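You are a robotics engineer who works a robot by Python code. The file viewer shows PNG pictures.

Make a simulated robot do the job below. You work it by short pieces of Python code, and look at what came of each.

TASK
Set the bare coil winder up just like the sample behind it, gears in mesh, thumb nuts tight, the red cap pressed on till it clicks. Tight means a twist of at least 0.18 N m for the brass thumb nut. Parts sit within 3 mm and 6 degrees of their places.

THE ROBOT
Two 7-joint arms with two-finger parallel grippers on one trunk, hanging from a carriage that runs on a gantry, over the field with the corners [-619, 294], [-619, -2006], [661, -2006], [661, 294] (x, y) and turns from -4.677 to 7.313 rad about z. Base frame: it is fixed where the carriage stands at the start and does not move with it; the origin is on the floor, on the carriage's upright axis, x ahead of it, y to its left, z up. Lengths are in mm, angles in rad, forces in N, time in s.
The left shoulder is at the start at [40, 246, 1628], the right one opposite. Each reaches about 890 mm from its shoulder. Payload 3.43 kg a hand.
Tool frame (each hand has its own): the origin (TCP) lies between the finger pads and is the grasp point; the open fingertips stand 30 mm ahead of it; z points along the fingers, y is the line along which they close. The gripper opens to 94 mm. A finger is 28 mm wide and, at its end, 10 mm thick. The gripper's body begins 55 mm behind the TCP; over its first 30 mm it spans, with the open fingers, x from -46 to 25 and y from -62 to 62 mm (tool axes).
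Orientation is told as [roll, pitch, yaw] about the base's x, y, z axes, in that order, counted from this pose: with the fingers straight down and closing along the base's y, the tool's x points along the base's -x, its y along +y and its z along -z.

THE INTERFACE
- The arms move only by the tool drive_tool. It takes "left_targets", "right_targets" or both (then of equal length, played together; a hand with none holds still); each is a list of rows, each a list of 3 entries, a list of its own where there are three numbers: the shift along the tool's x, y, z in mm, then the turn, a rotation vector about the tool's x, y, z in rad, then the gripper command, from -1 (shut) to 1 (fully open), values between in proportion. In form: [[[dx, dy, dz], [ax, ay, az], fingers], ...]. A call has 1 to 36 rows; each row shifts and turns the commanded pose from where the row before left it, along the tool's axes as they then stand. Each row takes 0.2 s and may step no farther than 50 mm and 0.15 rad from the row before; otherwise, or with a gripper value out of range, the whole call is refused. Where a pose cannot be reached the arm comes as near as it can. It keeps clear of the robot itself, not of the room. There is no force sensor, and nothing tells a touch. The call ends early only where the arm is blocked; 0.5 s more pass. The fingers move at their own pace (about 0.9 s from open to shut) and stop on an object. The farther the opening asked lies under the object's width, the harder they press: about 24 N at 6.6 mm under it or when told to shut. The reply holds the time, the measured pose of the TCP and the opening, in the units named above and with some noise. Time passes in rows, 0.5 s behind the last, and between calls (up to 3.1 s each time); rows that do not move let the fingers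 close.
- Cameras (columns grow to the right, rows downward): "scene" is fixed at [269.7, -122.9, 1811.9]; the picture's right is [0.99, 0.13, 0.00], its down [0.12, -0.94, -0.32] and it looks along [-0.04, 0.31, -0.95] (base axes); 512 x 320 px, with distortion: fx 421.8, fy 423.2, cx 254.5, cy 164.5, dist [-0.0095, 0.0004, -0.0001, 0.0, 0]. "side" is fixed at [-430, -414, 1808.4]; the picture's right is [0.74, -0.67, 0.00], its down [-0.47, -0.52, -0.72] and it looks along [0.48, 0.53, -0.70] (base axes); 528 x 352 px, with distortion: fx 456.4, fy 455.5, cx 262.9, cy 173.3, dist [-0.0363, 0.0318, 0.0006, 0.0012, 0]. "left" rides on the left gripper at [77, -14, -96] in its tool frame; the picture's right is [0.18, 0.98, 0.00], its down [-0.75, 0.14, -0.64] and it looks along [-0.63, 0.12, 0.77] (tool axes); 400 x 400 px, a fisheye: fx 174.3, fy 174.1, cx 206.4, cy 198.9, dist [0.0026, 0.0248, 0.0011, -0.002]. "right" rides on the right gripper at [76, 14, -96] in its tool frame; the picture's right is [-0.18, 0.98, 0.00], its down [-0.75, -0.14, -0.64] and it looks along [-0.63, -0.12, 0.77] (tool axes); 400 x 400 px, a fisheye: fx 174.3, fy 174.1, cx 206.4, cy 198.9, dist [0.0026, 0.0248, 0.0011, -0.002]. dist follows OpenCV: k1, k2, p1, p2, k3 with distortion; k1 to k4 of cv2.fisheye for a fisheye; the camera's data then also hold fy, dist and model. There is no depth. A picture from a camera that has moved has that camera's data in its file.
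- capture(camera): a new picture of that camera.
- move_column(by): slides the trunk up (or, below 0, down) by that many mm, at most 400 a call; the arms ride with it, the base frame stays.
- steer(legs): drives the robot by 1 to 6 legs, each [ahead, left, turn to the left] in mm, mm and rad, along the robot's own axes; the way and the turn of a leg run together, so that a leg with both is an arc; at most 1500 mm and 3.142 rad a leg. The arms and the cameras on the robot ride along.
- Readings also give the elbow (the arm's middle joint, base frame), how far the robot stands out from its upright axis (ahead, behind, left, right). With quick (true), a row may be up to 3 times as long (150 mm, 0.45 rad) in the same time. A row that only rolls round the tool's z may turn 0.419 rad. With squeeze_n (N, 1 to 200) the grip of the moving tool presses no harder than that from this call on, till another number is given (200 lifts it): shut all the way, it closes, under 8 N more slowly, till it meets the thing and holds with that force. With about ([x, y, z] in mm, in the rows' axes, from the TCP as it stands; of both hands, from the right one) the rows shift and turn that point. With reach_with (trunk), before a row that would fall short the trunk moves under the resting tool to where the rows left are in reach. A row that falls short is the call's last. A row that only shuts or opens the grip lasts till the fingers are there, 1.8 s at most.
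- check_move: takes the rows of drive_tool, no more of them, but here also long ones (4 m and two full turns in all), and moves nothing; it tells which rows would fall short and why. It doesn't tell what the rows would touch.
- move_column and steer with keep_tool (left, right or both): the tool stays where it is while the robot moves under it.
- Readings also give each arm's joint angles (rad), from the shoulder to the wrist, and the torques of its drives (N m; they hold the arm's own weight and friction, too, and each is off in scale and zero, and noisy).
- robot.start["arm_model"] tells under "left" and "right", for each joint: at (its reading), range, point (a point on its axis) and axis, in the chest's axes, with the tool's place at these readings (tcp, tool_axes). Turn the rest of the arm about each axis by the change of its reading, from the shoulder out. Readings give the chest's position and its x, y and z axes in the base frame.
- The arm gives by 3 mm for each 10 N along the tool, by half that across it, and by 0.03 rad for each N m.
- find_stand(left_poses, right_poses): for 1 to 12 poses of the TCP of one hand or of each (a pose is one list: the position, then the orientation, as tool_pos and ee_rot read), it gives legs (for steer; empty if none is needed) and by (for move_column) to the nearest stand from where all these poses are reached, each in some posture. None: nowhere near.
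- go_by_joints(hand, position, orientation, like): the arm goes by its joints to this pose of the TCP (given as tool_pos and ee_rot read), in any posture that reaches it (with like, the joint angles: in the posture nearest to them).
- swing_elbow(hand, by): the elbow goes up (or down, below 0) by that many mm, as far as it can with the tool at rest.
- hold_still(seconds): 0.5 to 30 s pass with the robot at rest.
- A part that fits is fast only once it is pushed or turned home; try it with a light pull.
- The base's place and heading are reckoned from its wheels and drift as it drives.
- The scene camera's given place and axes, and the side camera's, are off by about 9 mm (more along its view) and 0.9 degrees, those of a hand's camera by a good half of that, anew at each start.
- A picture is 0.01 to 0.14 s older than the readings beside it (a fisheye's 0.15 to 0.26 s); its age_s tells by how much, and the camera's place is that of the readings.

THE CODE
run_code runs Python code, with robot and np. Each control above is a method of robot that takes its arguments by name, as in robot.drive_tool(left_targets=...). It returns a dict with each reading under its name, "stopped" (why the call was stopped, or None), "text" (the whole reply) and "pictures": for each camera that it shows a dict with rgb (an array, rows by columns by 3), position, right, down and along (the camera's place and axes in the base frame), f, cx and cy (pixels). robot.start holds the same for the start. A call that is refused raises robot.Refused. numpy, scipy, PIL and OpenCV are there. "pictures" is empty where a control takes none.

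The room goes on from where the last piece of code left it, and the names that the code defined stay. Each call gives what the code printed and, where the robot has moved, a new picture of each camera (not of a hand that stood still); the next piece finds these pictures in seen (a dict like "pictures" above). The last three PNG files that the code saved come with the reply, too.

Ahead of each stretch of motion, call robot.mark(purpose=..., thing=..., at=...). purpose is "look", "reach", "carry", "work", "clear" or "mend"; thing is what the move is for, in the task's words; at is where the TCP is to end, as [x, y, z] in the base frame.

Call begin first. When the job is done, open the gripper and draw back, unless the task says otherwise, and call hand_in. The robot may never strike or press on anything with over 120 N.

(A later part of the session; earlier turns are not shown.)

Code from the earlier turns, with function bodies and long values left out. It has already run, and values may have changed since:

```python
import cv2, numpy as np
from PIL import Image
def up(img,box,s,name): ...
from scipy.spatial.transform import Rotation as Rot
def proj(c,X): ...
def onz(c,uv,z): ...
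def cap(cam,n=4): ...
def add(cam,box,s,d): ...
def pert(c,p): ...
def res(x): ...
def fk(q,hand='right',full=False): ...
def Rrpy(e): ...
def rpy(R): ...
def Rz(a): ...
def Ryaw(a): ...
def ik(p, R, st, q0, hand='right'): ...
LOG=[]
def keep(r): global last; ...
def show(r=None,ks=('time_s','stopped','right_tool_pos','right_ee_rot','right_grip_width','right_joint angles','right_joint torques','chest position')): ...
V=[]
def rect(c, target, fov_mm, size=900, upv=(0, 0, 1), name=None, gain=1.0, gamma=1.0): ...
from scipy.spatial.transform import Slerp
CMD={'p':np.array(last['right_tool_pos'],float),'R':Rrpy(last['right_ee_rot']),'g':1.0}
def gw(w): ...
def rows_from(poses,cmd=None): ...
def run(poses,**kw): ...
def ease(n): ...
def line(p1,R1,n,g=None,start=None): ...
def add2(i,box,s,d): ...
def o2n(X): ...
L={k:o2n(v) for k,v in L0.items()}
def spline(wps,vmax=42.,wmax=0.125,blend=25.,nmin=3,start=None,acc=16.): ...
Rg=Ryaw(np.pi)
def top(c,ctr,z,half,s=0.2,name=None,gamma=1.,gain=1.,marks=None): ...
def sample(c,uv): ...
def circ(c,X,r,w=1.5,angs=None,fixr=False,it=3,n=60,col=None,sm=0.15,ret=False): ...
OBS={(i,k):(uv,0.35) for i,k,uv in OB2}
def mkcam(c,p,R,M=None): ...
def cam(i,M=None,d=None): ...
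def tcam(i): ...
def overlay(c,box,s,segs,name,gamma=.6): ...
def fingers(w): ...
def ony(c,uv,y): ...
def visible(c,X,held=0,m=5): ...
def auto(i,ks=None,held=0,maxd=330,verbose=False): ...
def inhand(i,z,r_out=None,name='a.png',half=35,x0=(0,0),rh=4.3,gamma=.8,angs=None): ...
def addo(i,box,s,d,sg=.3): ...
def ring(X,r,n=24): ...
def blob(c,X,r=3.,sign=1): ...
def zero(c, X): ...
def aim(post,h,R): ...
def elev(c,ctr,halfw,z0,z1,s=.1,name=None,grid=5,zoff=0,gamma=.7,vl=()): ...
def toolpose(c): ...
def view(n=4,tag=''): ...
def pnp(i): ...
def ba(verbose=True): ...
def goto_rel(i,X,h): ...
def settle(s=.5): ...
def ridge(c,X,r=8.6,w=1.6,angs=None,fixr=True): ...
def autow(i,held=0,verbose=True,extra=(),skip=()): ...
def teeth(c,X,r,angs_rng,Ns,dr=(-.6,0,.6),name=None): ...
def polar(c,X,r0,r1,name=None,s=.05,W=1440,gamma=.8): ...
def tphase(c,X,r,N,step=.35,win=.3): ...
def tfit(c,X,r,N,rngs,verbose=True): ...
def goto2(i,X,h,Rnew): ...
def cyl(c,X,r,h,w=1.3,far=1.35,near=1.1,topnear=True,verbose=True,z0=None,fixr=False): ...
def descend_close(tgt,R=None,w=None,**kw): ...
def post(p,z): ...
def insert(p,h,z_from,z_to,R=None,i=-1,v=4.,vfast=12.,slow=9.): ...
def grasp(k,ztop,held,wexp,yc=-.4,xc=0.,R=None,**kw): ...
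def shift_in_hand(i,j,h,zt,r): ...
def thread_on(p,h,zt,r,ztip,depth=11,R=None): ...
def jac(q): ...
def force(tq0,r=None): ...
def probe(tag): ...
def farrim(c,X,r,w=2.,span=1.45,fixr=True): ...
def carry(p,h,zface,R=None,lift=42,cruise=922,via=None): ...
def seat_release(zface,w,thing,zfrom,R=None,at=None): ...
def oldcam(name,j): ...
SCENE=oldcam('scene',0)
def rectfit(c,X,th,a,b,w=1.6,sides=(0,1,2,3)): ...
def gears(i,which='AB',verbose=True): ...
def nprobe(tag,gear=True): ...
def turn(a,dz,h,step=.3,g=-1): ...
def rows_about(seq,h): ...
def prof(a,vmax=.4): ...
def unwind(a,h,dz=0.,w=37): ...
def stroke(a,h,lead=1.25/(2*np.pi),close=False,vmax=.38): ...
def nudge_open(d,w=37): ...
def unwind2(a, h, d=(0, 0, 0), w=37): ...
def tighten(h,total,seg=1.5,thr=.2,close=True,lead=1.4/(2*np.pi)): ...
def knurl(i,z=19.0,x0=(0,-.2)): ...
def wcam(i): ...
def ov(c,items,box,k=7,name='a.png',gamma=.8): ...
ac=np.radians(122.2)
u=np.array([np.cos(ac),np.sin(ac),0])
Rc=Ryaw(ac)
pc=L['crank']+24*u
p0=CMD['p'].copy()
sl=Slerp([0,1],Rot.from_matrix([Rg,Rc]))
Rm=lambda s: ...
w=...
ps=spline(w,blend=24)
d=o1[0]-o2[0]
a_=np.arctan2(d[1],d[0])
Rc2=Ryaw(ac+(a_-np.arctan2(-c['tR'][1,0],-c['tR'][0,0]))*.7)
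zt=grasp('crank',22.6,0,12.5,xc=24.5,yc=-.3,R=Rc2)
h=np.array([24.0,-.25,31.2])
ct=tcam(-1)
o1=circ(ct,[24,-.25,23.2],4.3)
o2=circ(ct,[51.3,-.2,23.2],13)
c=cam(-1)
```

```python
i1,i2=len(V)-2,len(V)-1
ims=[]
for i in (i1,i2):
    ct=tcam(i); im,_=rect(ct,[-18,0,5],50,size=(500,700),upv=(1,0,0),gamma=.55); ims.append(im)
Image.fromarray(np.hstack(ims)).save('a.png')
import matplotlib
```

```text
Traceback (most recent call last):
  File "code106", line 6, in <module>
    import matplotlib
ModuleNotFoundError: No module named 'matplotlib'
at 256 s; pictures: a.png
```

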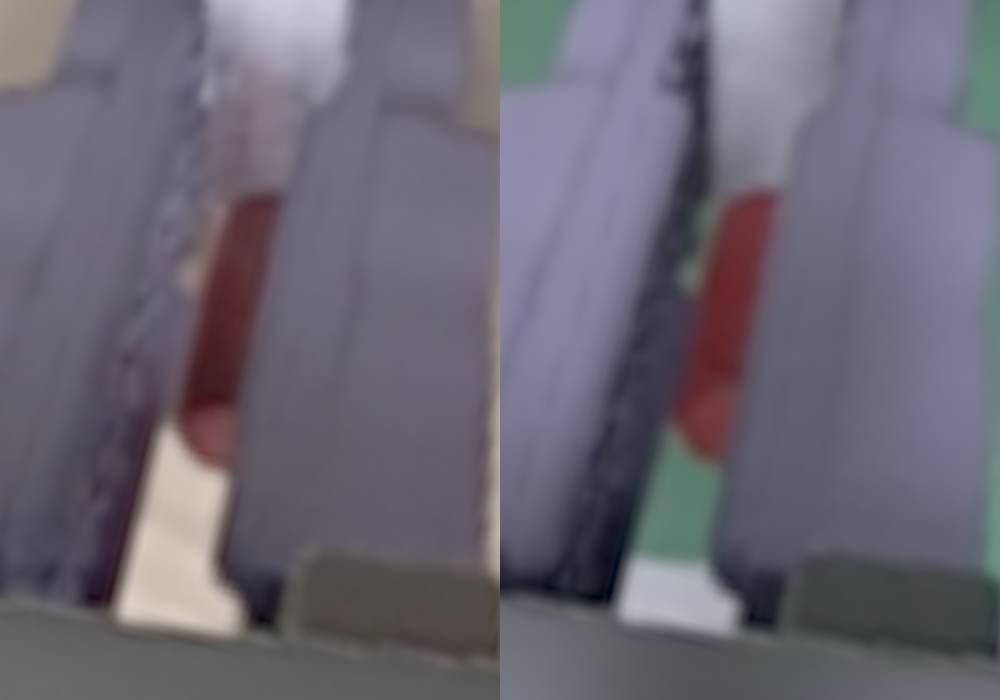

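```python
h=np.array([24.2,-.15,32.5]); R2=Rg@Rot.from_rotvec([0,.03,0]).as_matrix()
c=cam(-1); print('face',c['tp']+c['tR']@h, 'dir',c['tR'][:,0])
i0=len(V)-1
ps=insert('A',h,875.4+3.6,875.4-9,R=R2); print(np.array([p[0] for p in ps]).round(1))
run(ps); settle(); c=view(6,'on A crank')
ct=tcam(-1); o1=circ(ct,[25,0,23.2],11,angs=np.r_[np.linspace(.9,2.2,25),np.linspace(-2.2,-.9,25)]); o2=circ(ct,[52.2,.3,23.2],12.6); print(o1,o2)
top(ct,(15,0),23.2,(55,35),.11,'a.png',marks=[(25.15,0,4.3),(52.19,.32,12.5)])
autow(-1,held=9,skip=('At',)); pnp(-1); c=cam(-1); print('face',c['tp']+c['tR']@h, force(V[i0]['tq']))
```

```text
face [-109.57  213.44  879.19] dir [ 1. -0. -0.]
[[-134.5  213.8  909.2]
 [-134.5  213.8  905.2]
 [-134.5  213.8  901.2]
 [-134.5  213.8  897.6]]
t 257.3 stop None pos [-135.1, 213.4, 897.3] err [-0.59 -0.44 -0.27] rot err(mrad) [1.   0.   2.62] w 13.3 q7 1.723 tq [14.98, -4.19, 6.9, 0.63, -0.07, 0.16, 0.02]
(array([25.04,  0.14, 23.2 ]), np.float64(10.738472463565815), 0.08667440261416981, np.float64(0.96)) (array([52.2 ,  0.35, 23.2 ]), np.float64(12.484901963759292), 0.19398229438919845, np.float64(1.0))
[('wFL', [0.2, -1.1]), ('wBL', [-0.1, 0.5]), ('z0', [0.0, 0.1]), ('z1', [0.0, 0.0]), ('z2', [-0.0, -0.0]), ('z3', [-0.0, 0.0])]
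face [-109.41  213.68  865.08] [-0.16 -0.44 -1.33  0.06 -0.19  0.02]
at 258 s; pictures: scene, right, side, a.png
```

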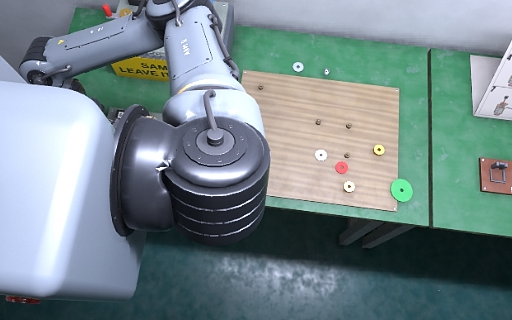

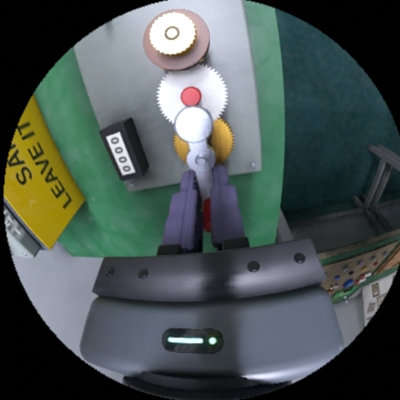

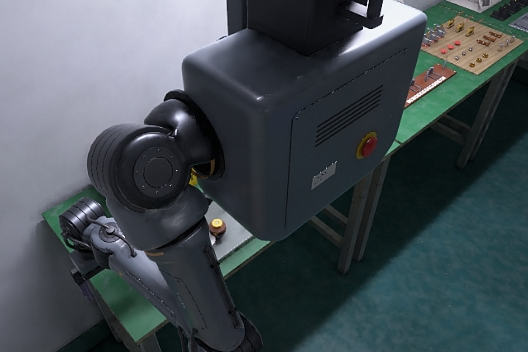

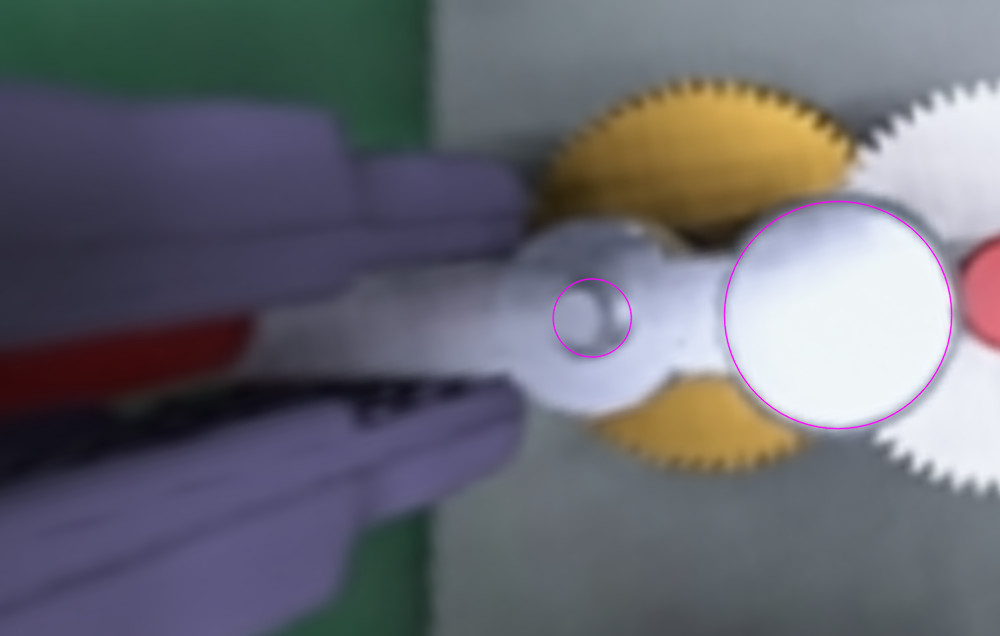

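```python
c=seat_release(855.0,26,'crank',865.6)
autow(-1,held=9,skip=('At',)); pnp(-1); c=cam(-1); print(c['tp'])
o2=circ(c,post('A',863)+[27,0,0],12.8); print(o2, np.degrees(np.arctan2(*(o2[0]-post('A',863))[1::-1])))
top(c,post('A',0)+[0,0,0],863,(55,35),.11,'a.png',marks=[(*post('A',0)[:2],11),(*(post('A',0)+[27,0,0])[:2],13)])
```

```text
t 258.6 stop None pos [-134.0, 212.2, 887.0] err [ 0.51 -1.64  0.03] rot err(mrad) [ 1.   -4.    1.62] w 13.4 q7 1.703 tq [13.96, -4.1, 5.54, 0.2, 0.11, 0.16, 0.01]
   seat force [-1.39 -0.14 -6.5 ]
t 259.4 stop None pos [-133.7, 212.6, 886.0] err [ 0.81 -1.24 -0.97] rot err(mrad) [-1.   -2.    1.56] w 26.0 q7 1.7 tq [14.89, -3.86, 6.76, 0.92, -0.02, 0.18, -0.01]
[('wFL', [0.0, -0.1]), ('wBL', [0.2, -0.7]), ('z0', [-0.0, 0.0]), ('z1', [0.1, 0.0]), ('z2', [-0.0, 0.1]), ('z3', [-0.1, 0.1])]
[-133.46  212.88  887.09]
(array([-81.69, 213.12, 863.  ]), np.float64(12.80141677601816), 0.16704440716300284, np.float64(0.9666666666666667)) 0.004137362627759626
at 259 s; pictures: scene, right, side, a.png
```

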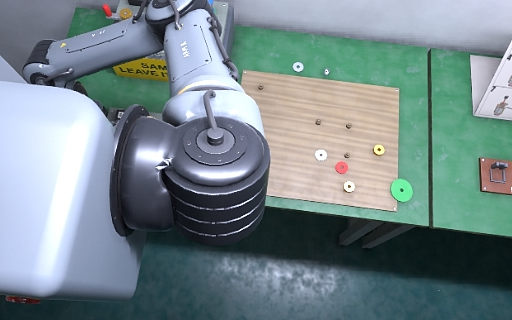

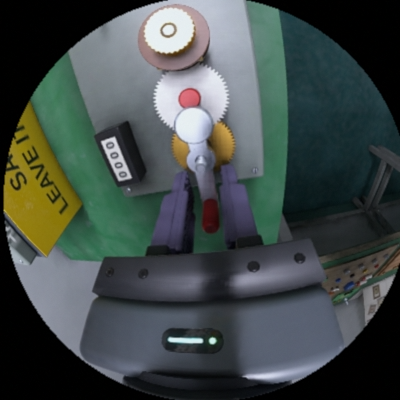

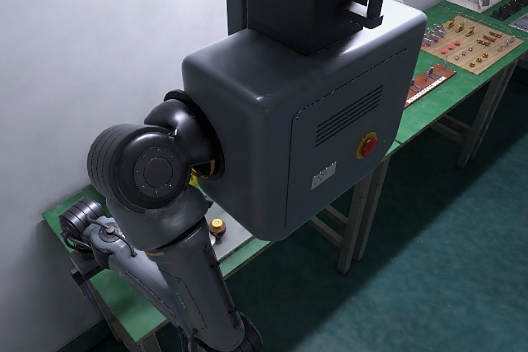

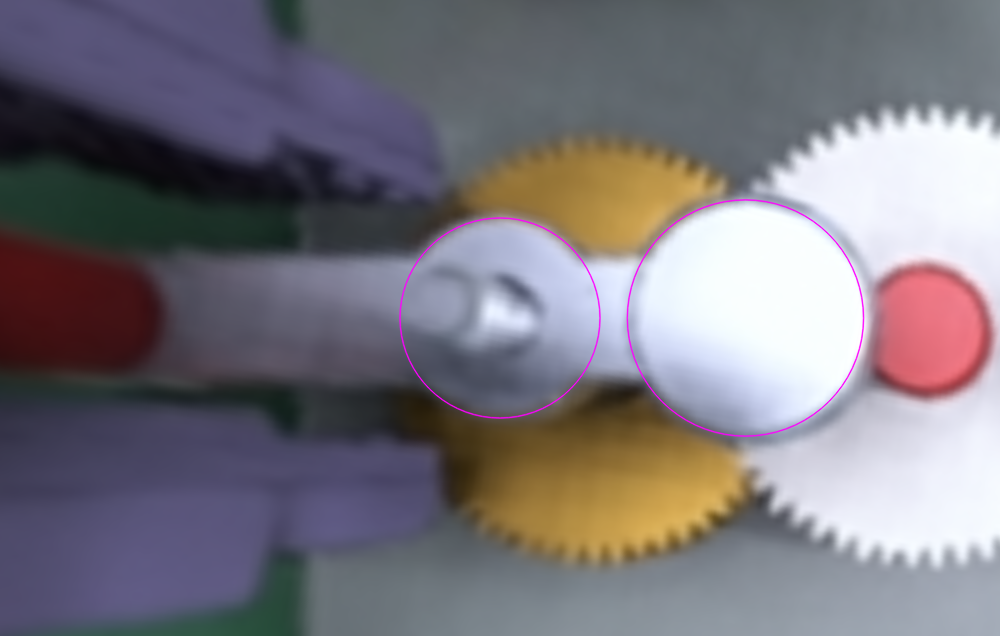

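```python
print([(i,V[i]['tag'],V[i]['w']) for i in range(len(V)) if V[i]['w']>40 or 'nut' in V[i]['tag']])
def plane_x(i,x,s=.13,gamma=.55,y0=-55,y1=55,z0=-50,z1=36):
    ct=tcam(i); ys=np.arange(y0,y1,s); zs=np.arange(z0,z1,s); Y,Z=np.meshgrid(ys,zs)
    uv=proj(ct,np.c_[np.full(Y.size,x),Y.ravel(),Z.ravel()]).reshape(*Y.shape,2).astype(np.float32)
    im=cv2.remap(ct['f32'],uv[...,0],uv[...,1],cv2.INTER_CUBIC); im=np.ascontiguousarray((np.clip(im/255,0,1)**gamma*255).astype(np.uint8))
    for y in range(int(np.ceil(y0/10))*10,y1,10):
        u=int((y-y0)/s)
        for v in range(0,im.shape[0],10): im[v:v+2,u]=(255,255,0)
        cv2.putText(im,str(y),(u+2,12),0,.4,(255,255,0),1)
    for z in range(int(np.ceil(z0/10))*10,z1,10):
        v=int((z-z0)/s); im[v,::6]=(255,255,0); cv2.putText(im,str(z),(2,v-2),0,.4,(255,255,0),1)
    return im
Image.fromarray(plane_x(len(V)-1,14)).save('a.png')
Image.fromarray(plane_x(3,14,s=.17,y0=-75,y1=75)).save('b.png'); print(V[3]['w'])
```

```text
[(0, 'after turn', 94.0), (1, 'sample low', 94.0), (2, 'high over brass', 79.9), (3, 'hover brass', 79.9), (4, 'grasp brass', 54.7), (5, 'P1 winder', 54.7), (6, 'P2 over A', 54.7), (7, 'low hover A', 54.7), (8, 'on A', 54.7), (9, 'seat A', 54.7), (10, 'released brass', 67.9), (11, 'hover steel', 50.0), (22, 'hover blue', 45.8), (26, 'released blue', 44.9), (27, 'hover brownB', 55.8), (28, 'grasp brownB', 42.5), (29, 'released brownB', 53.7), (30, 'hover white', 67.5), (31, 'grasp white', 54.4), (32, 'hover B white', 54.4), (33, 'low B white', 54.4), (34, 'on B white', 54.4), (35, 'seat white', 54.4), (36, 'released white', 67.3), (56, 'hover brownB 2', 53.7), (57, 'grasp brownB', 42.5), (58, 'low C', 42.5), (59, 'on C', 42.5), (60, 'released first brown disc', 53.5), (61, 'hover ysq', 43.6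), (65, 'released yellow plate', 42.7), (66, 'hover brownA', 53.5), (67, 'grasp brownA', 42.7), (68, 'low C', 42.7), (69, 'on C', 42.7), (70, 'released second brown disc', 53.5), (71, 'hover nut1', 40.6), (72, 'grasp nut1', 27.0), (73, 'low C nut', 27.0), (74, 'nut step', 27.0), (75, 'nut step', 27.0), (76, 'nut step', 27.0), (77, 'nut step', 27.0), (78, 'nut step', 27.0), (91, 'released nutC', 38.3)]
79.9
at 259 s; pictures: a.png, b.png
```

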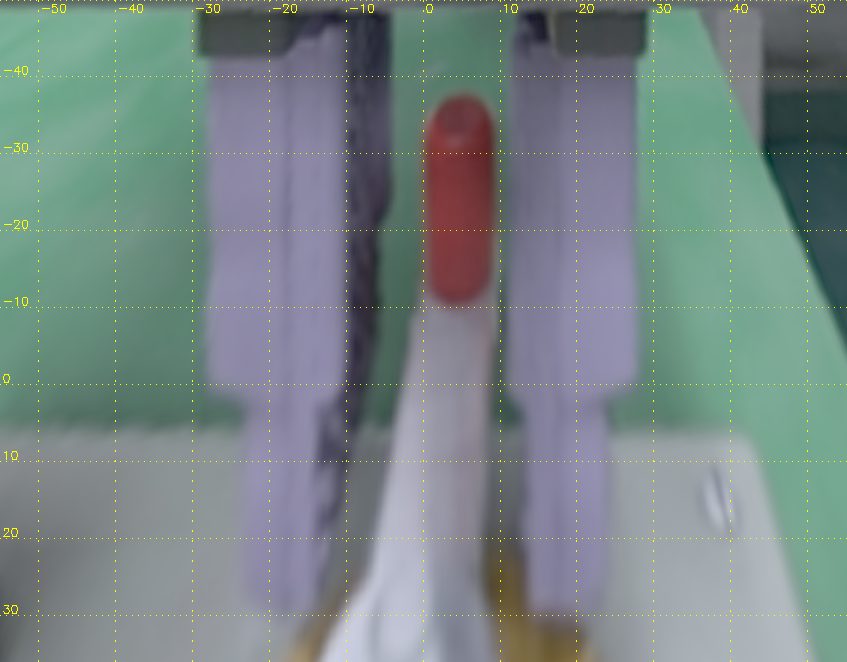

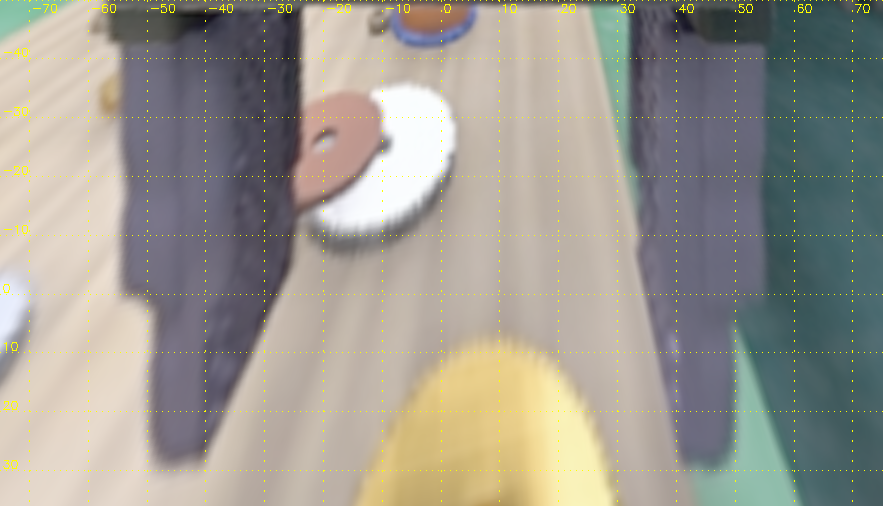

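```python
def fly(k,Rn,w,zh,rise=930,cruise=945,X=None,mid=(.3,.85),zmid=None,thing='',zg=836.,w0=None):
    X=L[k] if X is None else X; p0=CMD['p'].copy(); pc=np.r_[X[:2],zh]; R0=CMD['R']; g0=CMD['g'] if w0 is None else gw(w0)
    rv=Rot.from_matrix(Rn@R0.T).as_rotvec(); Rm=lambda s: Rot.from_rotvec(rv*s).as_matrix()@R0
    w_=[(np.r_[p0[:2],rise],R0,g0),(np.r_[p0[:2]+mid[0]*(pc-p0)[:2],cruise],Rm(mid[0]),gw(w)),(np.r_[p0[:2]+mid[1]*(pc-p0)[:2],zh+32 if zmid is None else zmid],Rm(min(1,mid[1]+.03)),gw(w)),(pc,Rn,gw(w))]
    ps=spline(w_,blend=24); return ps
Rn=Ryaw(np.pi+2.2); ps=fly('nut3',Rn,40,872,rise=935)
print(len(ps)); print(np.array([p[0] for p in ps[:9]]).round(1))
robot.mark(purpose='reach',thing='thumb nut for the crank post',at=[476.,188.6,838.])
run(ps); settle(); c=view(8,'hover nut3'); print(auto(-1,verbose=True)); c=cam(-1); print(c['tp'])
print(circ(c,L['nut3'],4.3),circ(c,L['nut3'],13.6))
top(c,L['nut3'],818.4,30,.07,'a.png',marks=[(*L['nut3'][:2],4.3),(*L['nut3'][:2],14)])
```

```text
22
[[-134.5  213.8  896.2]
 [-134.3  213.8  920.6]
 [-113.   212.9  936.2]
 [ -79.6  211.5  938. ]
 [ -46.2  210.1  939.8]
 [ -12.8  208.7  941.6]
 [  20.7  207.3  943.5]
 [  53.7  205.9  944.2]
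 [  85.5  204.6  940.5]]
t 264.3 stop None pos [477.7, 188.5, 872.9] err [1.74 0.35 0.9 ] rot err(mrad) [0.43 2.79 3.59] w 40.3 q7 -1.979 tq [8.09, 9.76, 4.19, -0.15, -0.08, 0.19, 0.01]
green [-0.25  0.26  0.  ] 3.45 0.24 1.0 True
nut2 [0.32 0.05 0.  ] 4.26 0.05 1.0 True
nut3 [-0.2  0.6  0. ] 4.45 0.2 0.8333333333333334 True
red [ 0.19 -0.49  0.  ] 4.41 0.09 1.0 True
w1 [-0.18 -0.05  0.  ] 4.41 0.05 1.0 True
['green', 'nut2', 'nut3', 'red', 'w1']
[476.3  188.75 872.55]
(array([475.77, 188.75, 818.79]), np.float64(4.446539330185394), 0.17156796722913353, np.float64(0.8333333333333334)) (array([475.6 , 188.52, 818.79]), np.float64(13.480550372001298), 0.19852420200610052, np.float64(0.9833333333333333))
at 265 s; pictures: scene, right, side, a.png
```

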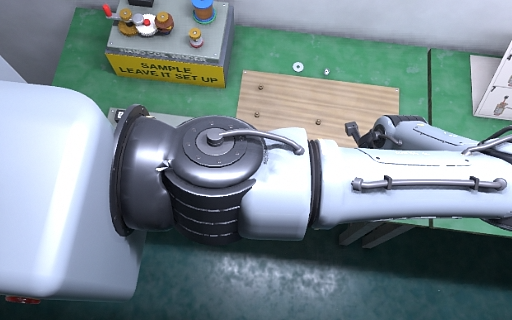

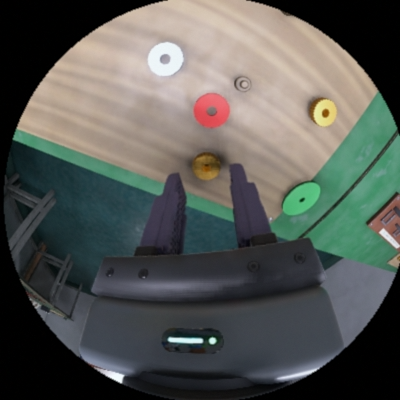

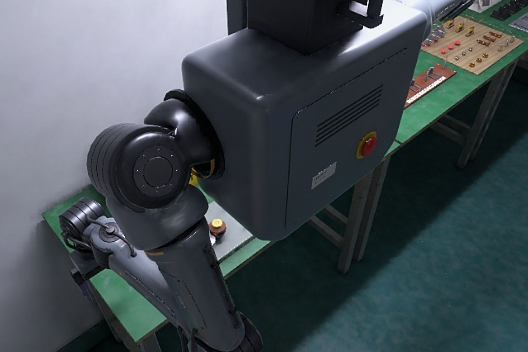

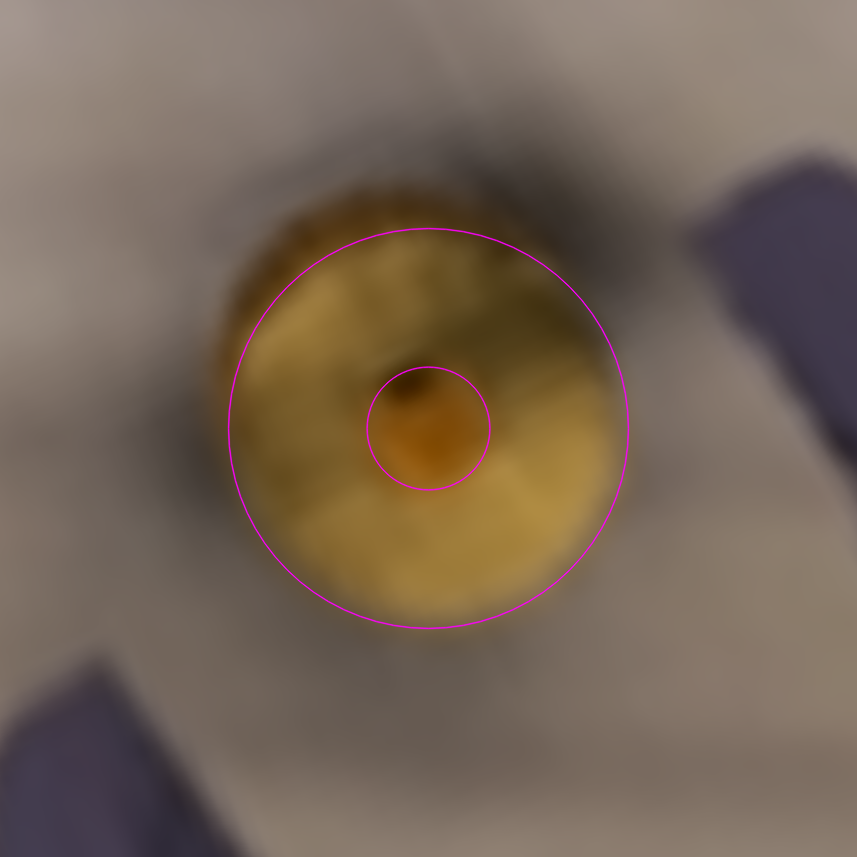

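```python
L['nut3']=np.array([475.85,188.45,818.4])
zt=grasp('nut3',19.7,14,28,yc=-.3)
print(knurl(len(V)-1,z=zt[2]))
h=np.array([zt[0],-.25,zt[2]+13]); RA=Ryaw(np.pi+4.55)
robot.mark(purpose='carry',thing='thumb nut for the crank post',at=[-109.3,213.1,901.])
carry('A',h,875.4+4.5,R=RA,lift=42,cruise=925)
print(inhand(-1,zt[2],13.6,half=25,x0=zt[:2])); print(knurl(len(V)-1,z=zt[2]))
autow(-1,held=14,skip=('At',)); gears(-1); pnp(-1); c=cam(-1); print('face',c['tp']+c['tR']@h,'post',L['At'])
up(c['rgb'],(100,60,300,260),5,'b.png')
```

```text
grasp at [475.78 188.06 837.55]
t 266.8 stop None pos [474.6, 187.2, 837.2] err [-1.18 -0.86 -0.35] rot err(mrad) [-2.36  3.23  1.59] w 26.6 q7 -1.967 tq [8.13, 12.22, 3.21, -0.23, -0.03, 0.21, 0.02]
in hand [-0.27 -0.06 18.57] [475.8  188.75 836.97]
(array([-0.01, -0.2 , 18.57]), np.float64(0.007), 'tool phase -0.10', 'world phase 0.90', 'yaw 2.200')
t 272.2 stop None pos [-109.3, 212.1, 910.2] err [ 0.8  -2.09 -1.27] rot err(mrad) [ 1.49 -3.28  0.59] w 0.3 q7 -2.786 tq [14.84, -2.12, 6.55, 1.07, 0.08, 0.17, -0.02]
hole (array([-0.39, -1.28, 18.57]), np.float64(2.8180428916433704), 0.43273427536219233, np.float64(0.85))
rim (array([-0.91, -0.3 , 18.57]), np.float64(12.022248575488424), 0.39025007321098476, np.float64(0.675))
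((array([-0.39, -1.28, 18.57]), np.float64(2.8180428916433704), 0.43273427536219233, np.float64(0.85)), (array([-0.91, -0.3 , 18.57]), np.float64(12.022248575488424), 0.39025007321098476, np.float64(0.675)))
(array([ 0.86, -0.2 , 18.57]), np.float64(0.015), 'tool phase 0.24', 'world phase 0.04', 'yaw -1.733')
[('wFL', [0.2, -0.1]), ('wBL', [-0.3, 0.0])]
Ag [ 0.23 -0.2   0.  ] phase 0.04 0.011 10
face [-109.73  213.35  878.06] post [-109.29  213.17  875.85]
at 273 s; pictures: scene, right, side, a.png, b.png
```

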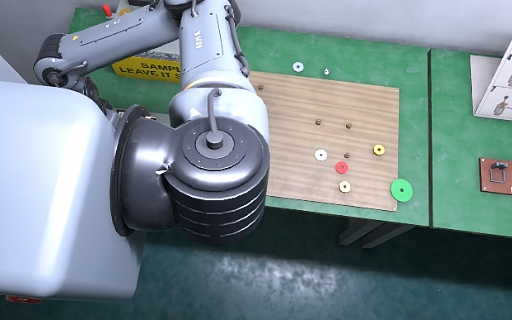

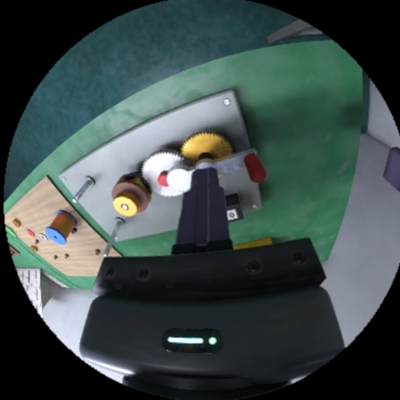

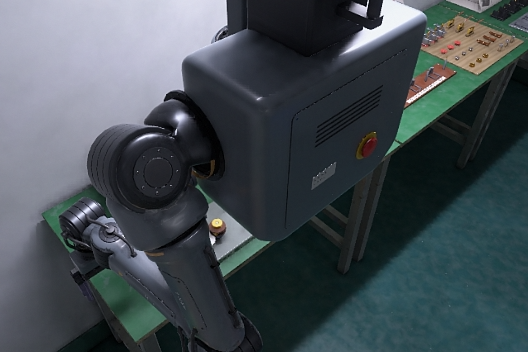

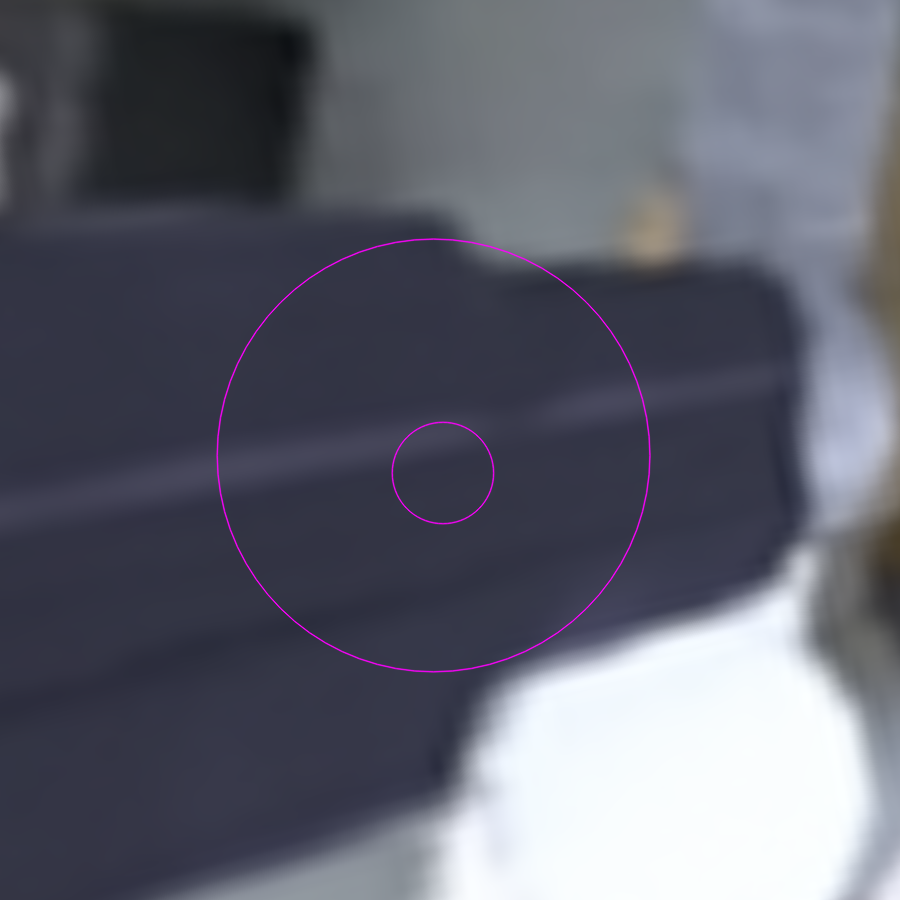

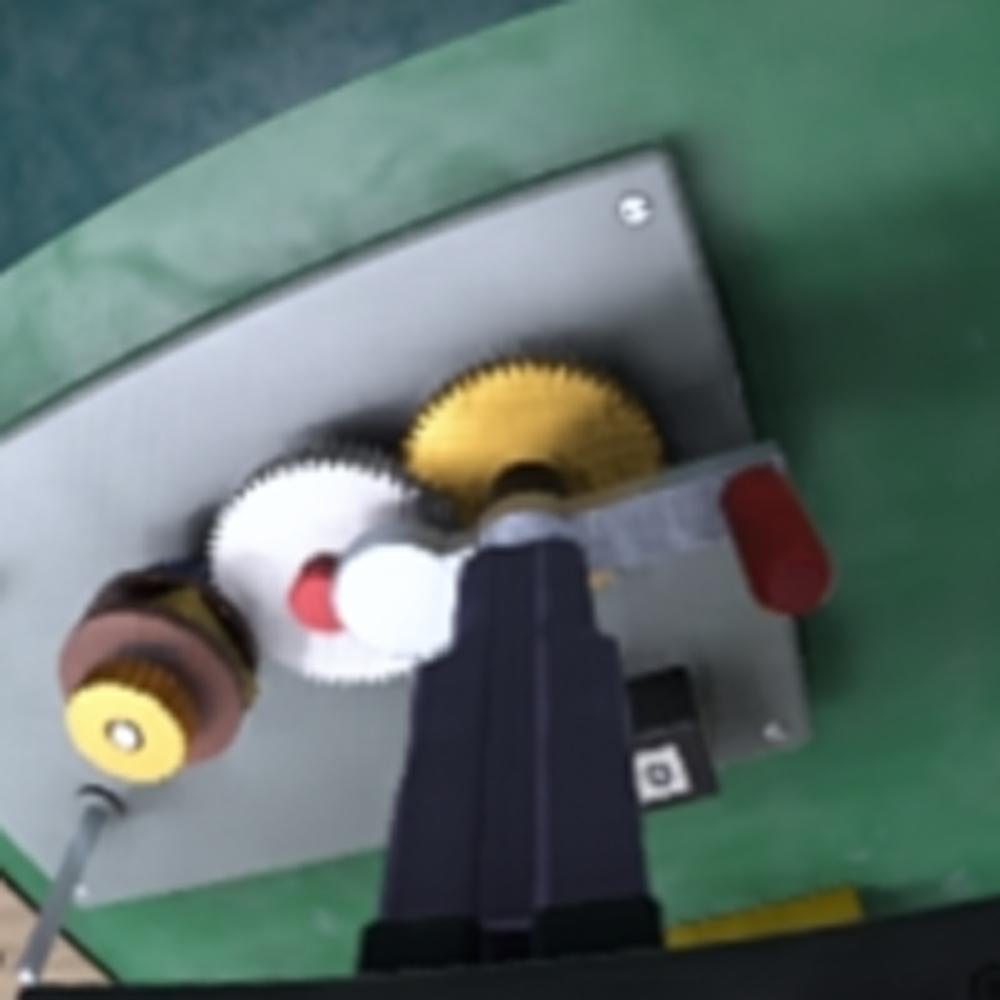

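```python
ig=len(V)-2
ims=[]
for i in (72,ig):
    ct=tcam(i); im,_=rect(ct,[0,0,20],60,size=(500,600),upv=(1,0,0),gamma=.6); ims.append(im)
Image.fromarray(np.hstack(ims)).save('a.png')
s=cap('scene',12); 
im=cv2.resize(s['f32'][135:205,305:420],None,fx=9,fy=9,interpolation=cv2.INTER_CUBIC); Image.fromarray(np.clip(im,0,255).astype(np.uint8)).save('b.png')
print(LOG[-3]['text'][:1500]); print(LOG[-2]['text'][:1500])
```

```text
time_s: 266.8
left_tool_pos: [-318.4, 213.9, 945.3]
left_ee_rot: [0.0, -0.001, 1.58]
left_grip_width: 94.0
left_joint angles: [-0.482, -0.042, 0.117, 2.239, 0.093, -1.758, -0.213]
left_joint torques: [1.33, 0.68, 0.48, 7.86, -0.02, -0.05, -0.06]
left_elbow: [-264.7, -141.3, 1100.0]
right_tool_pos: [474.6, 187.2, 837.2]
right_ee_rot: [-0.004, 0.0, -0.94]
right_grip_width: 26.6
right_joint angles: [1.037, 1.384, -2.124, 1.7, -0.499, -0.208, -1.967]
right_joint torques: [8.13, 12.22, 3.21, -0.23, -0.03, 0.21, 0.02]
right_elbow: [543.2, 65.3, 1352.8]
right joints allow a turn about the tool's z of: [5.061, -1.047]
trunk travel left (down, up): [-566.0, 215.0]
robot x, y, heading: [-26.1, -50.8, 1.58]
stands out: [330.0, 155.0, 348.0, 641.0]
chest position: [-29.0, -50.2, 1412.4]
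chest axes: [[-0.0108, 0.9999, 0.0], [-0.9999, -0.0108, 0.0], [0.0, 0.0, 1.0]]
time_s: 272.2
left_tool_pos: [-318.4, 213.9, 945.3]
left_ee_rot: [0.0, -0.001, 1.58]
left_grip_width: 94.0
left_joint angles: [-0.482, -0.042, 0.117, 2.241, 0.093, -1.759, -0.213]
left_joint torques: [1.34, 0.35, 0.54, 7.8, 0.0, 0.0, -0.09]
left_elbow: [-265.6, -140.5, 1098.6]
right_tool_pos: [-109.3, 212.1, 910.2]
right_ee_rot: [-0.003, -0.002, 1.409]
right_grip_width: 0.3
right_joint angles: [1.218, -0.136, -2.026, 1.609, -1.183, -0.365, -2.786]
right_joint torques: [14.84, -2.12, 6.55, 1.07, 0.08, 0.17, -0.02]
right_elbow: [138.3, 298.4, 1286.0]
right joints allow a turn about the tool's z of: [5.934, -0.524]
trunk travel left (down, up): [-566.0, 215.0]
robot x, y, heading: [-26.1, -50.8, 1.58]
stands out: [420.0, 155.0, 348.0, 311.0]
chest position: [-29.1, -49.7, 1412.0]
chest axes: [[-0.0108, 0.9999, 0.0], [-0.9999, -0.0108, 0.0], [0.0, 0.0, 1.0]]
at 273 s; pictures: a.png, b.png
```

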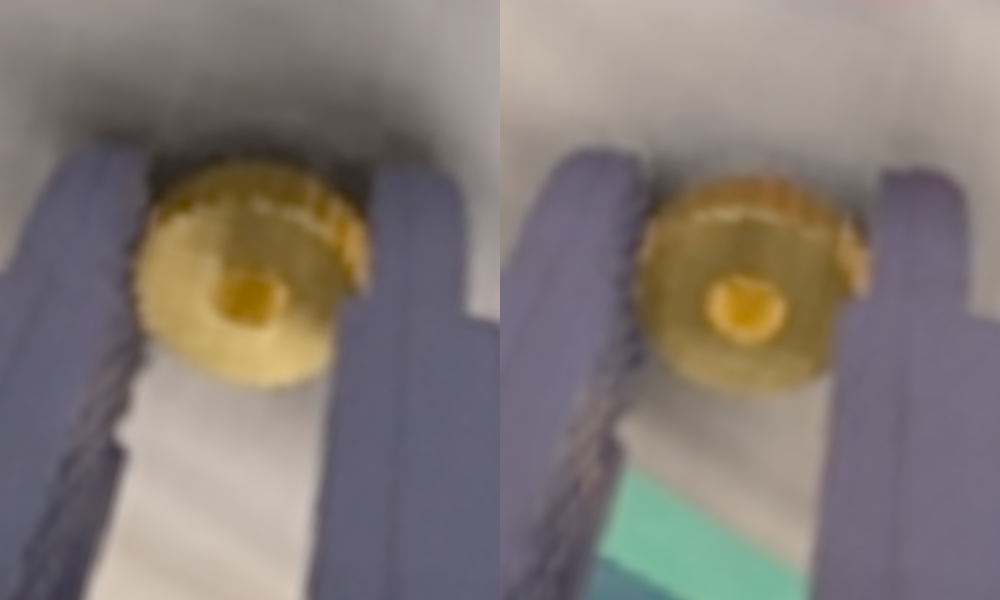

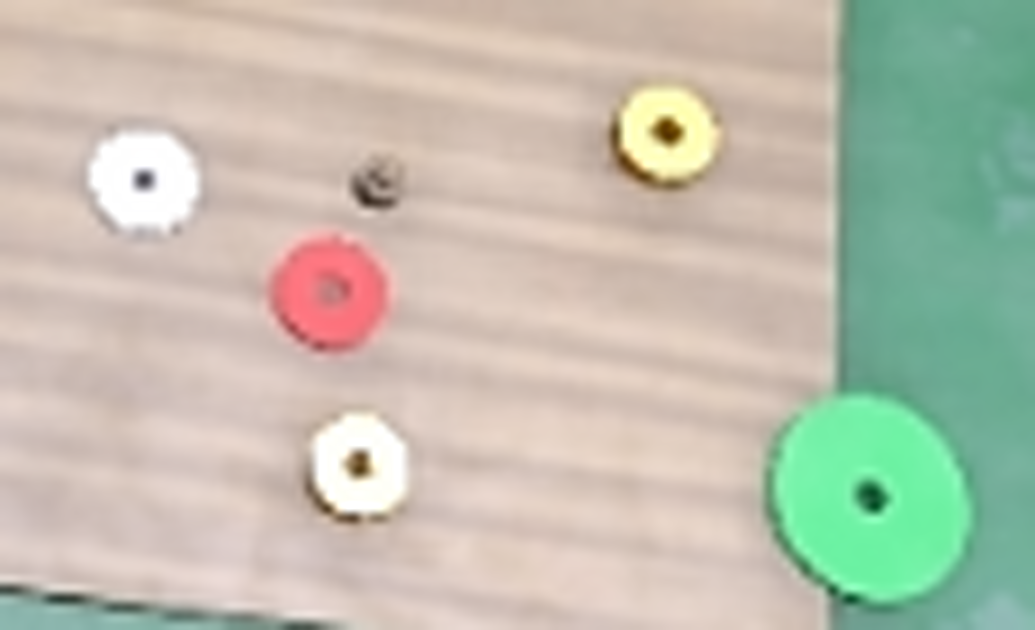

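```python
sc=dict(SCENE); 
def blobc(img,uv,r=9):
    u,v=int(uv[0]),int(uv[1]); p=img[v-r:v+r+1,u-r:u+r+1].astype(float); y=(p[...,0]+p[...,1])/2-p[...,2]; m=(p[...,1]>215)|(y>70); m=cv2.morphologyEx(m.astype(np.uint8),cv2.MORPH_CLOSE,np.ones((5,5),np.uint8)); yy,xx=np.nonzero(m); return np.array([xx.mean()+u-r,yy.mean()+v-r]),m.sum()
uv0=proj(sc,L['nut3'])[0]; print(uv0,blobc(SCENE['rgb'],uv0,7)); uvn=np.array([305+359/9-.5,135+464/9-.5]); uv2=np.array([305+666/9-.5,135+131/9-.5])
X2=onz(sc,uv2,818.4); Xn=onz(sc,uvn,818.4)+(L['nut2']-X2); print(X2,L['nut2'],Xn)
L['nut3']=np.r_[Xn[:2],818.4]
for key in [k for k in OBS if k[1]=='nut3']: OBS.pop(key)
Rn=Ryaw(np.pi+2.2); ps=fly('nut3',Rn,40,872,rise=934,cruise=940)
print(len(ps))
robot.mark(purpose='mend',thing='thumb nut that slipped out',at=[float(Xn[0]),float(Xn[1]),838.])
run(ps); settle(); c=view(8,'hover nut3 again'); print(auto(-1,verbose=True)); c=cam(-1); print(c['tp'])
print(circ(c,L['nut3'],4.3),circ(c,L['nut3'],13.6))
top(c,L['nut3'],818.4,30,.07,'a.png',marks=[(*L['nut3'][:2],4.3),(*L['nut3'][:2],14)])
```

```text
[348.83 185.99] (array([349.73, 186.79]), np.uint64(124))
[546.08 295.59 818.4 ] [547.03 295.35 818.44] [465.79 186.59 818.44]
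22
t 277.6 stop None pos [466.7, 186.7, 871.1] err [ 0.91  0.11 -0.9 ] rot err(mrad) [0.   0.   0.59] w 40.0 q7 -1.965 tq [7.35, 11.76, 3.83, -0.24, 0.19, 0.14, -0.03]
green [0.04 0.49 0.  ] 3.85 0.13 0.7833333333333333 False
nut2 [-0.05  0.11  0.  ] 4.29 0.09 1.0 True
red [ 0.1 -0.2  0. ] 4.54 0.09 1.0 True
w1 [-0.06  0.07  0.  ] 4.41 0.09 1.0 True
['nut2', 'red', 'w1']
[466.85 186.51 870.57]
(array([465.04, 186.75, 818.4 ]), np.float64(4.453680091463005), 0.15740878351976484, np.float64(0.9833333333333333)) (array([465.38, 187.02, 818.4 ]), np.float64(13.546623889245254), 0.2056444027994484, np.float64(0.9833333333333333))
at 278 s; pictures: scene, right, side, a.png
```

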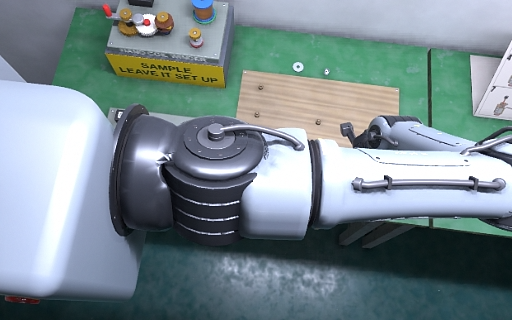

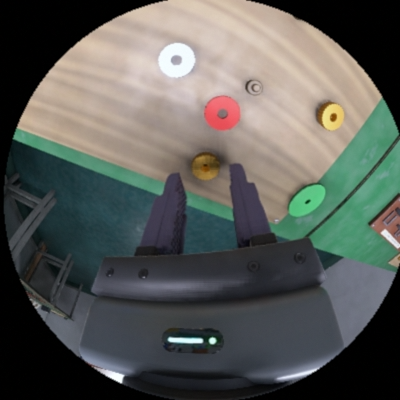

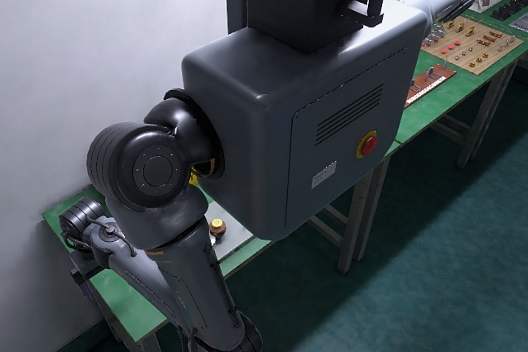

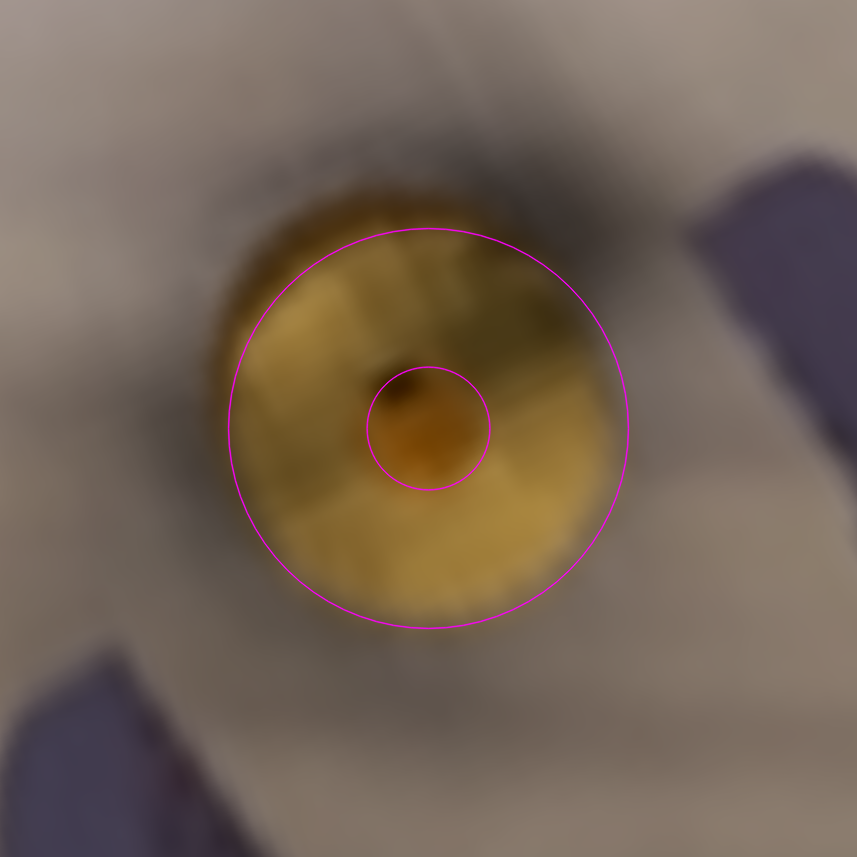

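```python
L['nut3']=np.array([465.3,186.9,818.4])
zt=grasp('nut3',19.9,14,28,yc=-.3)
ims=[]
for i in (72,len(V)-1):
    ct=tcam(i); im,_=rect(ct,[0,0,20],60,size=(500,600),upv=(1,0,0),gamma=.6); ims.append(im)
Image.fromarray(np.hstack(ims)).save('a.png')
```

```text
grasp at [464.49 187.17 839.73]
t 280.0 stop None pos [465.7, 186.9, 838.3] err [ 1.21 -0.27 -1.43] rot err(mrad) [-3.23 -2.36  1.59] w 26.9 q7 -1.955 tq [8.2, 12.32, 3.51, -0.23, -0.09, 0.25, 0.05]
in hand [-0.41  0.22 20.2 ] [464.85 187.15 838.6 ]
at 280 s; pictures: scene, right, side, a.png
```

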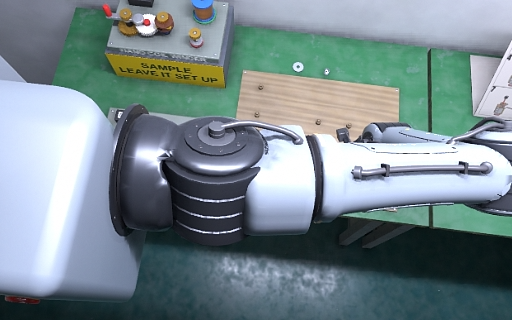

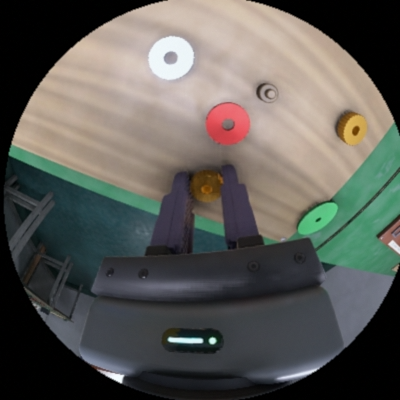

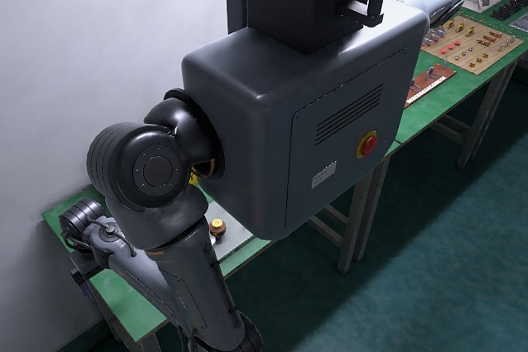

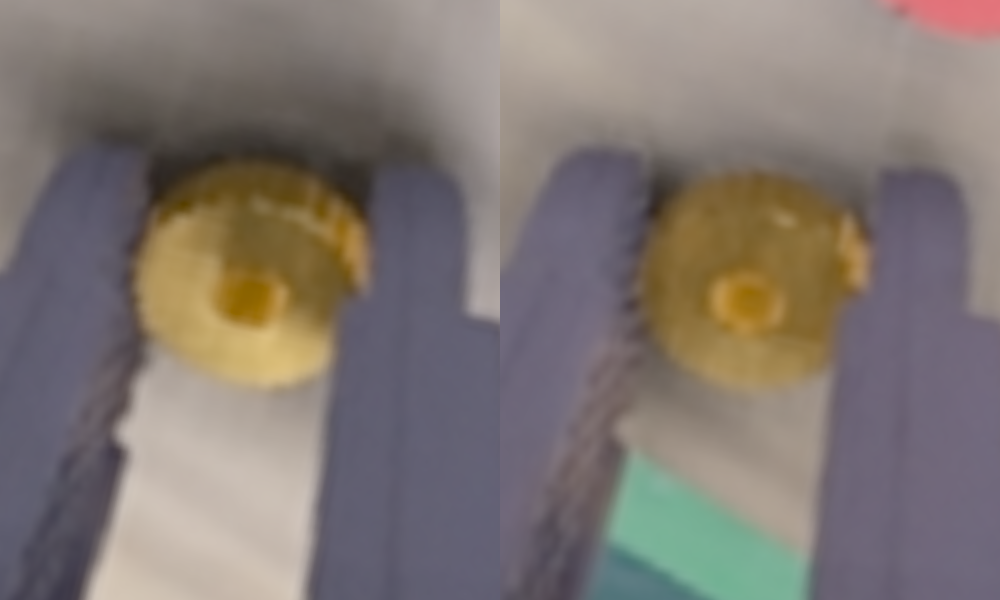

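```python
ig=len(V)-1
robot.mark(purpose='carry',thing='thumb nut for the crank post',at=[-109.3,213.1,901.])
run(spline([(CMD['p']+[0,0,14],CMD['R'],-1)],vmax=7,acc=4)); c=view(6,'lift nut3')
print(shift_in_hand(ig,len(V)-1,[zt[0],0,0],zt[2],13.5))
ims=[]
for i in (ig,len(V)-1):
    ct=tcam(i); im,_=rect(ct,[0,0,20],60,size=(500,600),upv=(1,0,0),gamma=.6); ims.append(im)
Image.fromarray(np.hstack(ims)).save('a.png')
```

```text
t 281.2 stop None pos [464.6, 185.8, 854.0] err [ 0.11 -1.37  0.27] rot err(mrad) [-3.23 -2.36  1.59] w 26.8 q7 -1.96 tq [8.24, 12.48, 3.86, -0.05, 0.03, 0.33, 0.0]
(np.float64(0.8842080010062804), np.float64(-1.0))
at 281 s; pictures: scene, right, side, a.png
```

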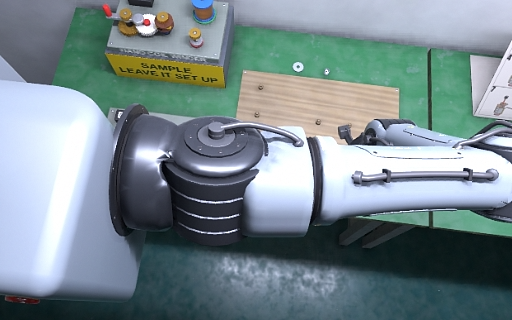

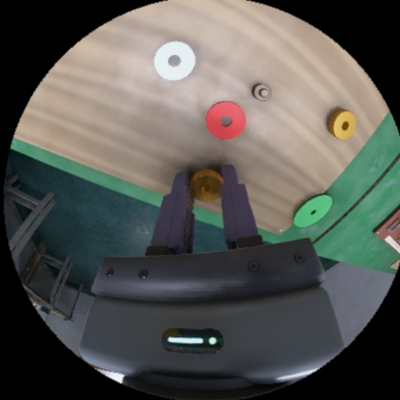

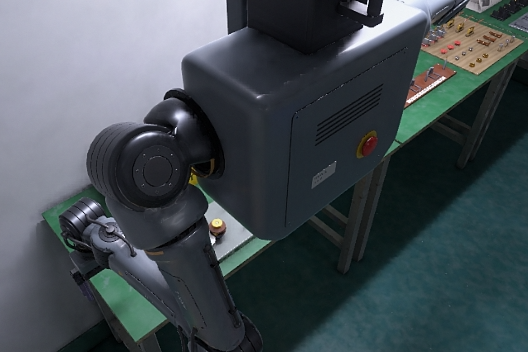

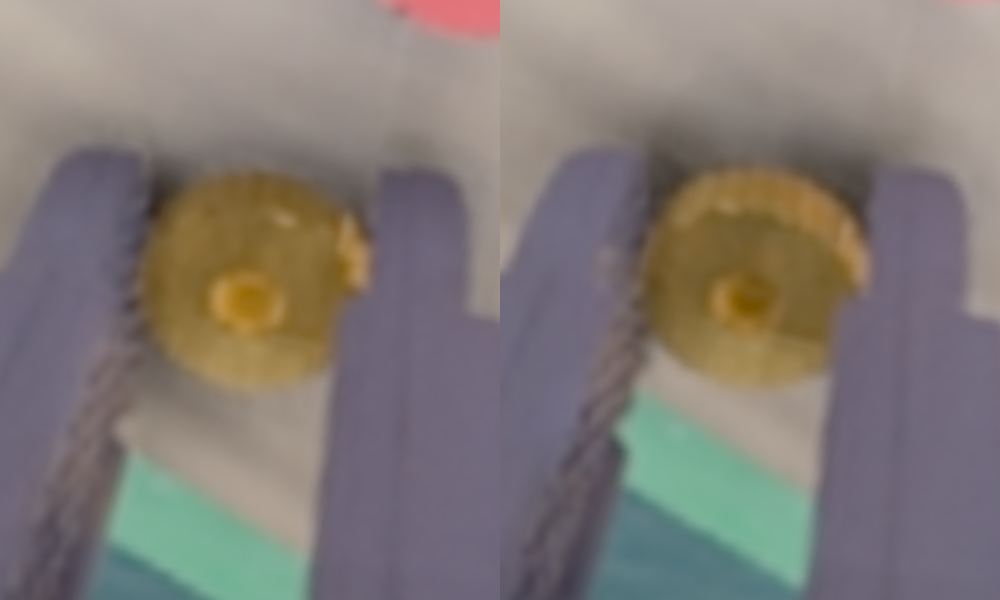

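```python
ws=[settle(.5)['right_grip_width'] for k in range(2)]; print(ws); c=view(8,'lift nut3 b')
ims=[]
for i in (73,len(V)-2,len(V)-1):
    ct=tcam(i); im,_=rect(ct,[0,0,20],45,size=(450,500),upv=(1,0,0),gamma=.6); ims.append(im)
    print(circ(ct,[0,-.2,20],4.3,w=1.5), circ(ct,[0,-.2,20],13.6,angs=np.linspace(2.4,3.9,40),fixr=True)[0], circ(ct,[0,-.2,28.5],13.6,angs=np.linspace(-.7,.7,40),fixr=True)[0])
Image.fromarray(np.hstack(ims)).save('a.png')
```

```text
[26.8, 26.8]
(array([ 0.11, -0.17, 20.  ]), np.float64(4.125546871062284), 0.04946224521258635, np.float64(1.0)) [ 0.68 -0.19 20.  ] [ 0.57  0.07 28.5 ]
(array([ 0.81, -0.29, 20.  ]), np.float64(3.403464589011132), 0.20746671523841612, np.float64(1.0)) [-0.2  -0.26 20.  ] [-0.54 -0.18 28.5 ]
(array([ 0.84, -0.4 , 20.  ]), np.float64(3.5442293313013473), 0.21711335384755148, np.float64(1.0)) [-0.17 -0.2  20.  ] [-0.56 -0.17 28.5 ]
at 282 s; pictures: scene, side, a.png
```

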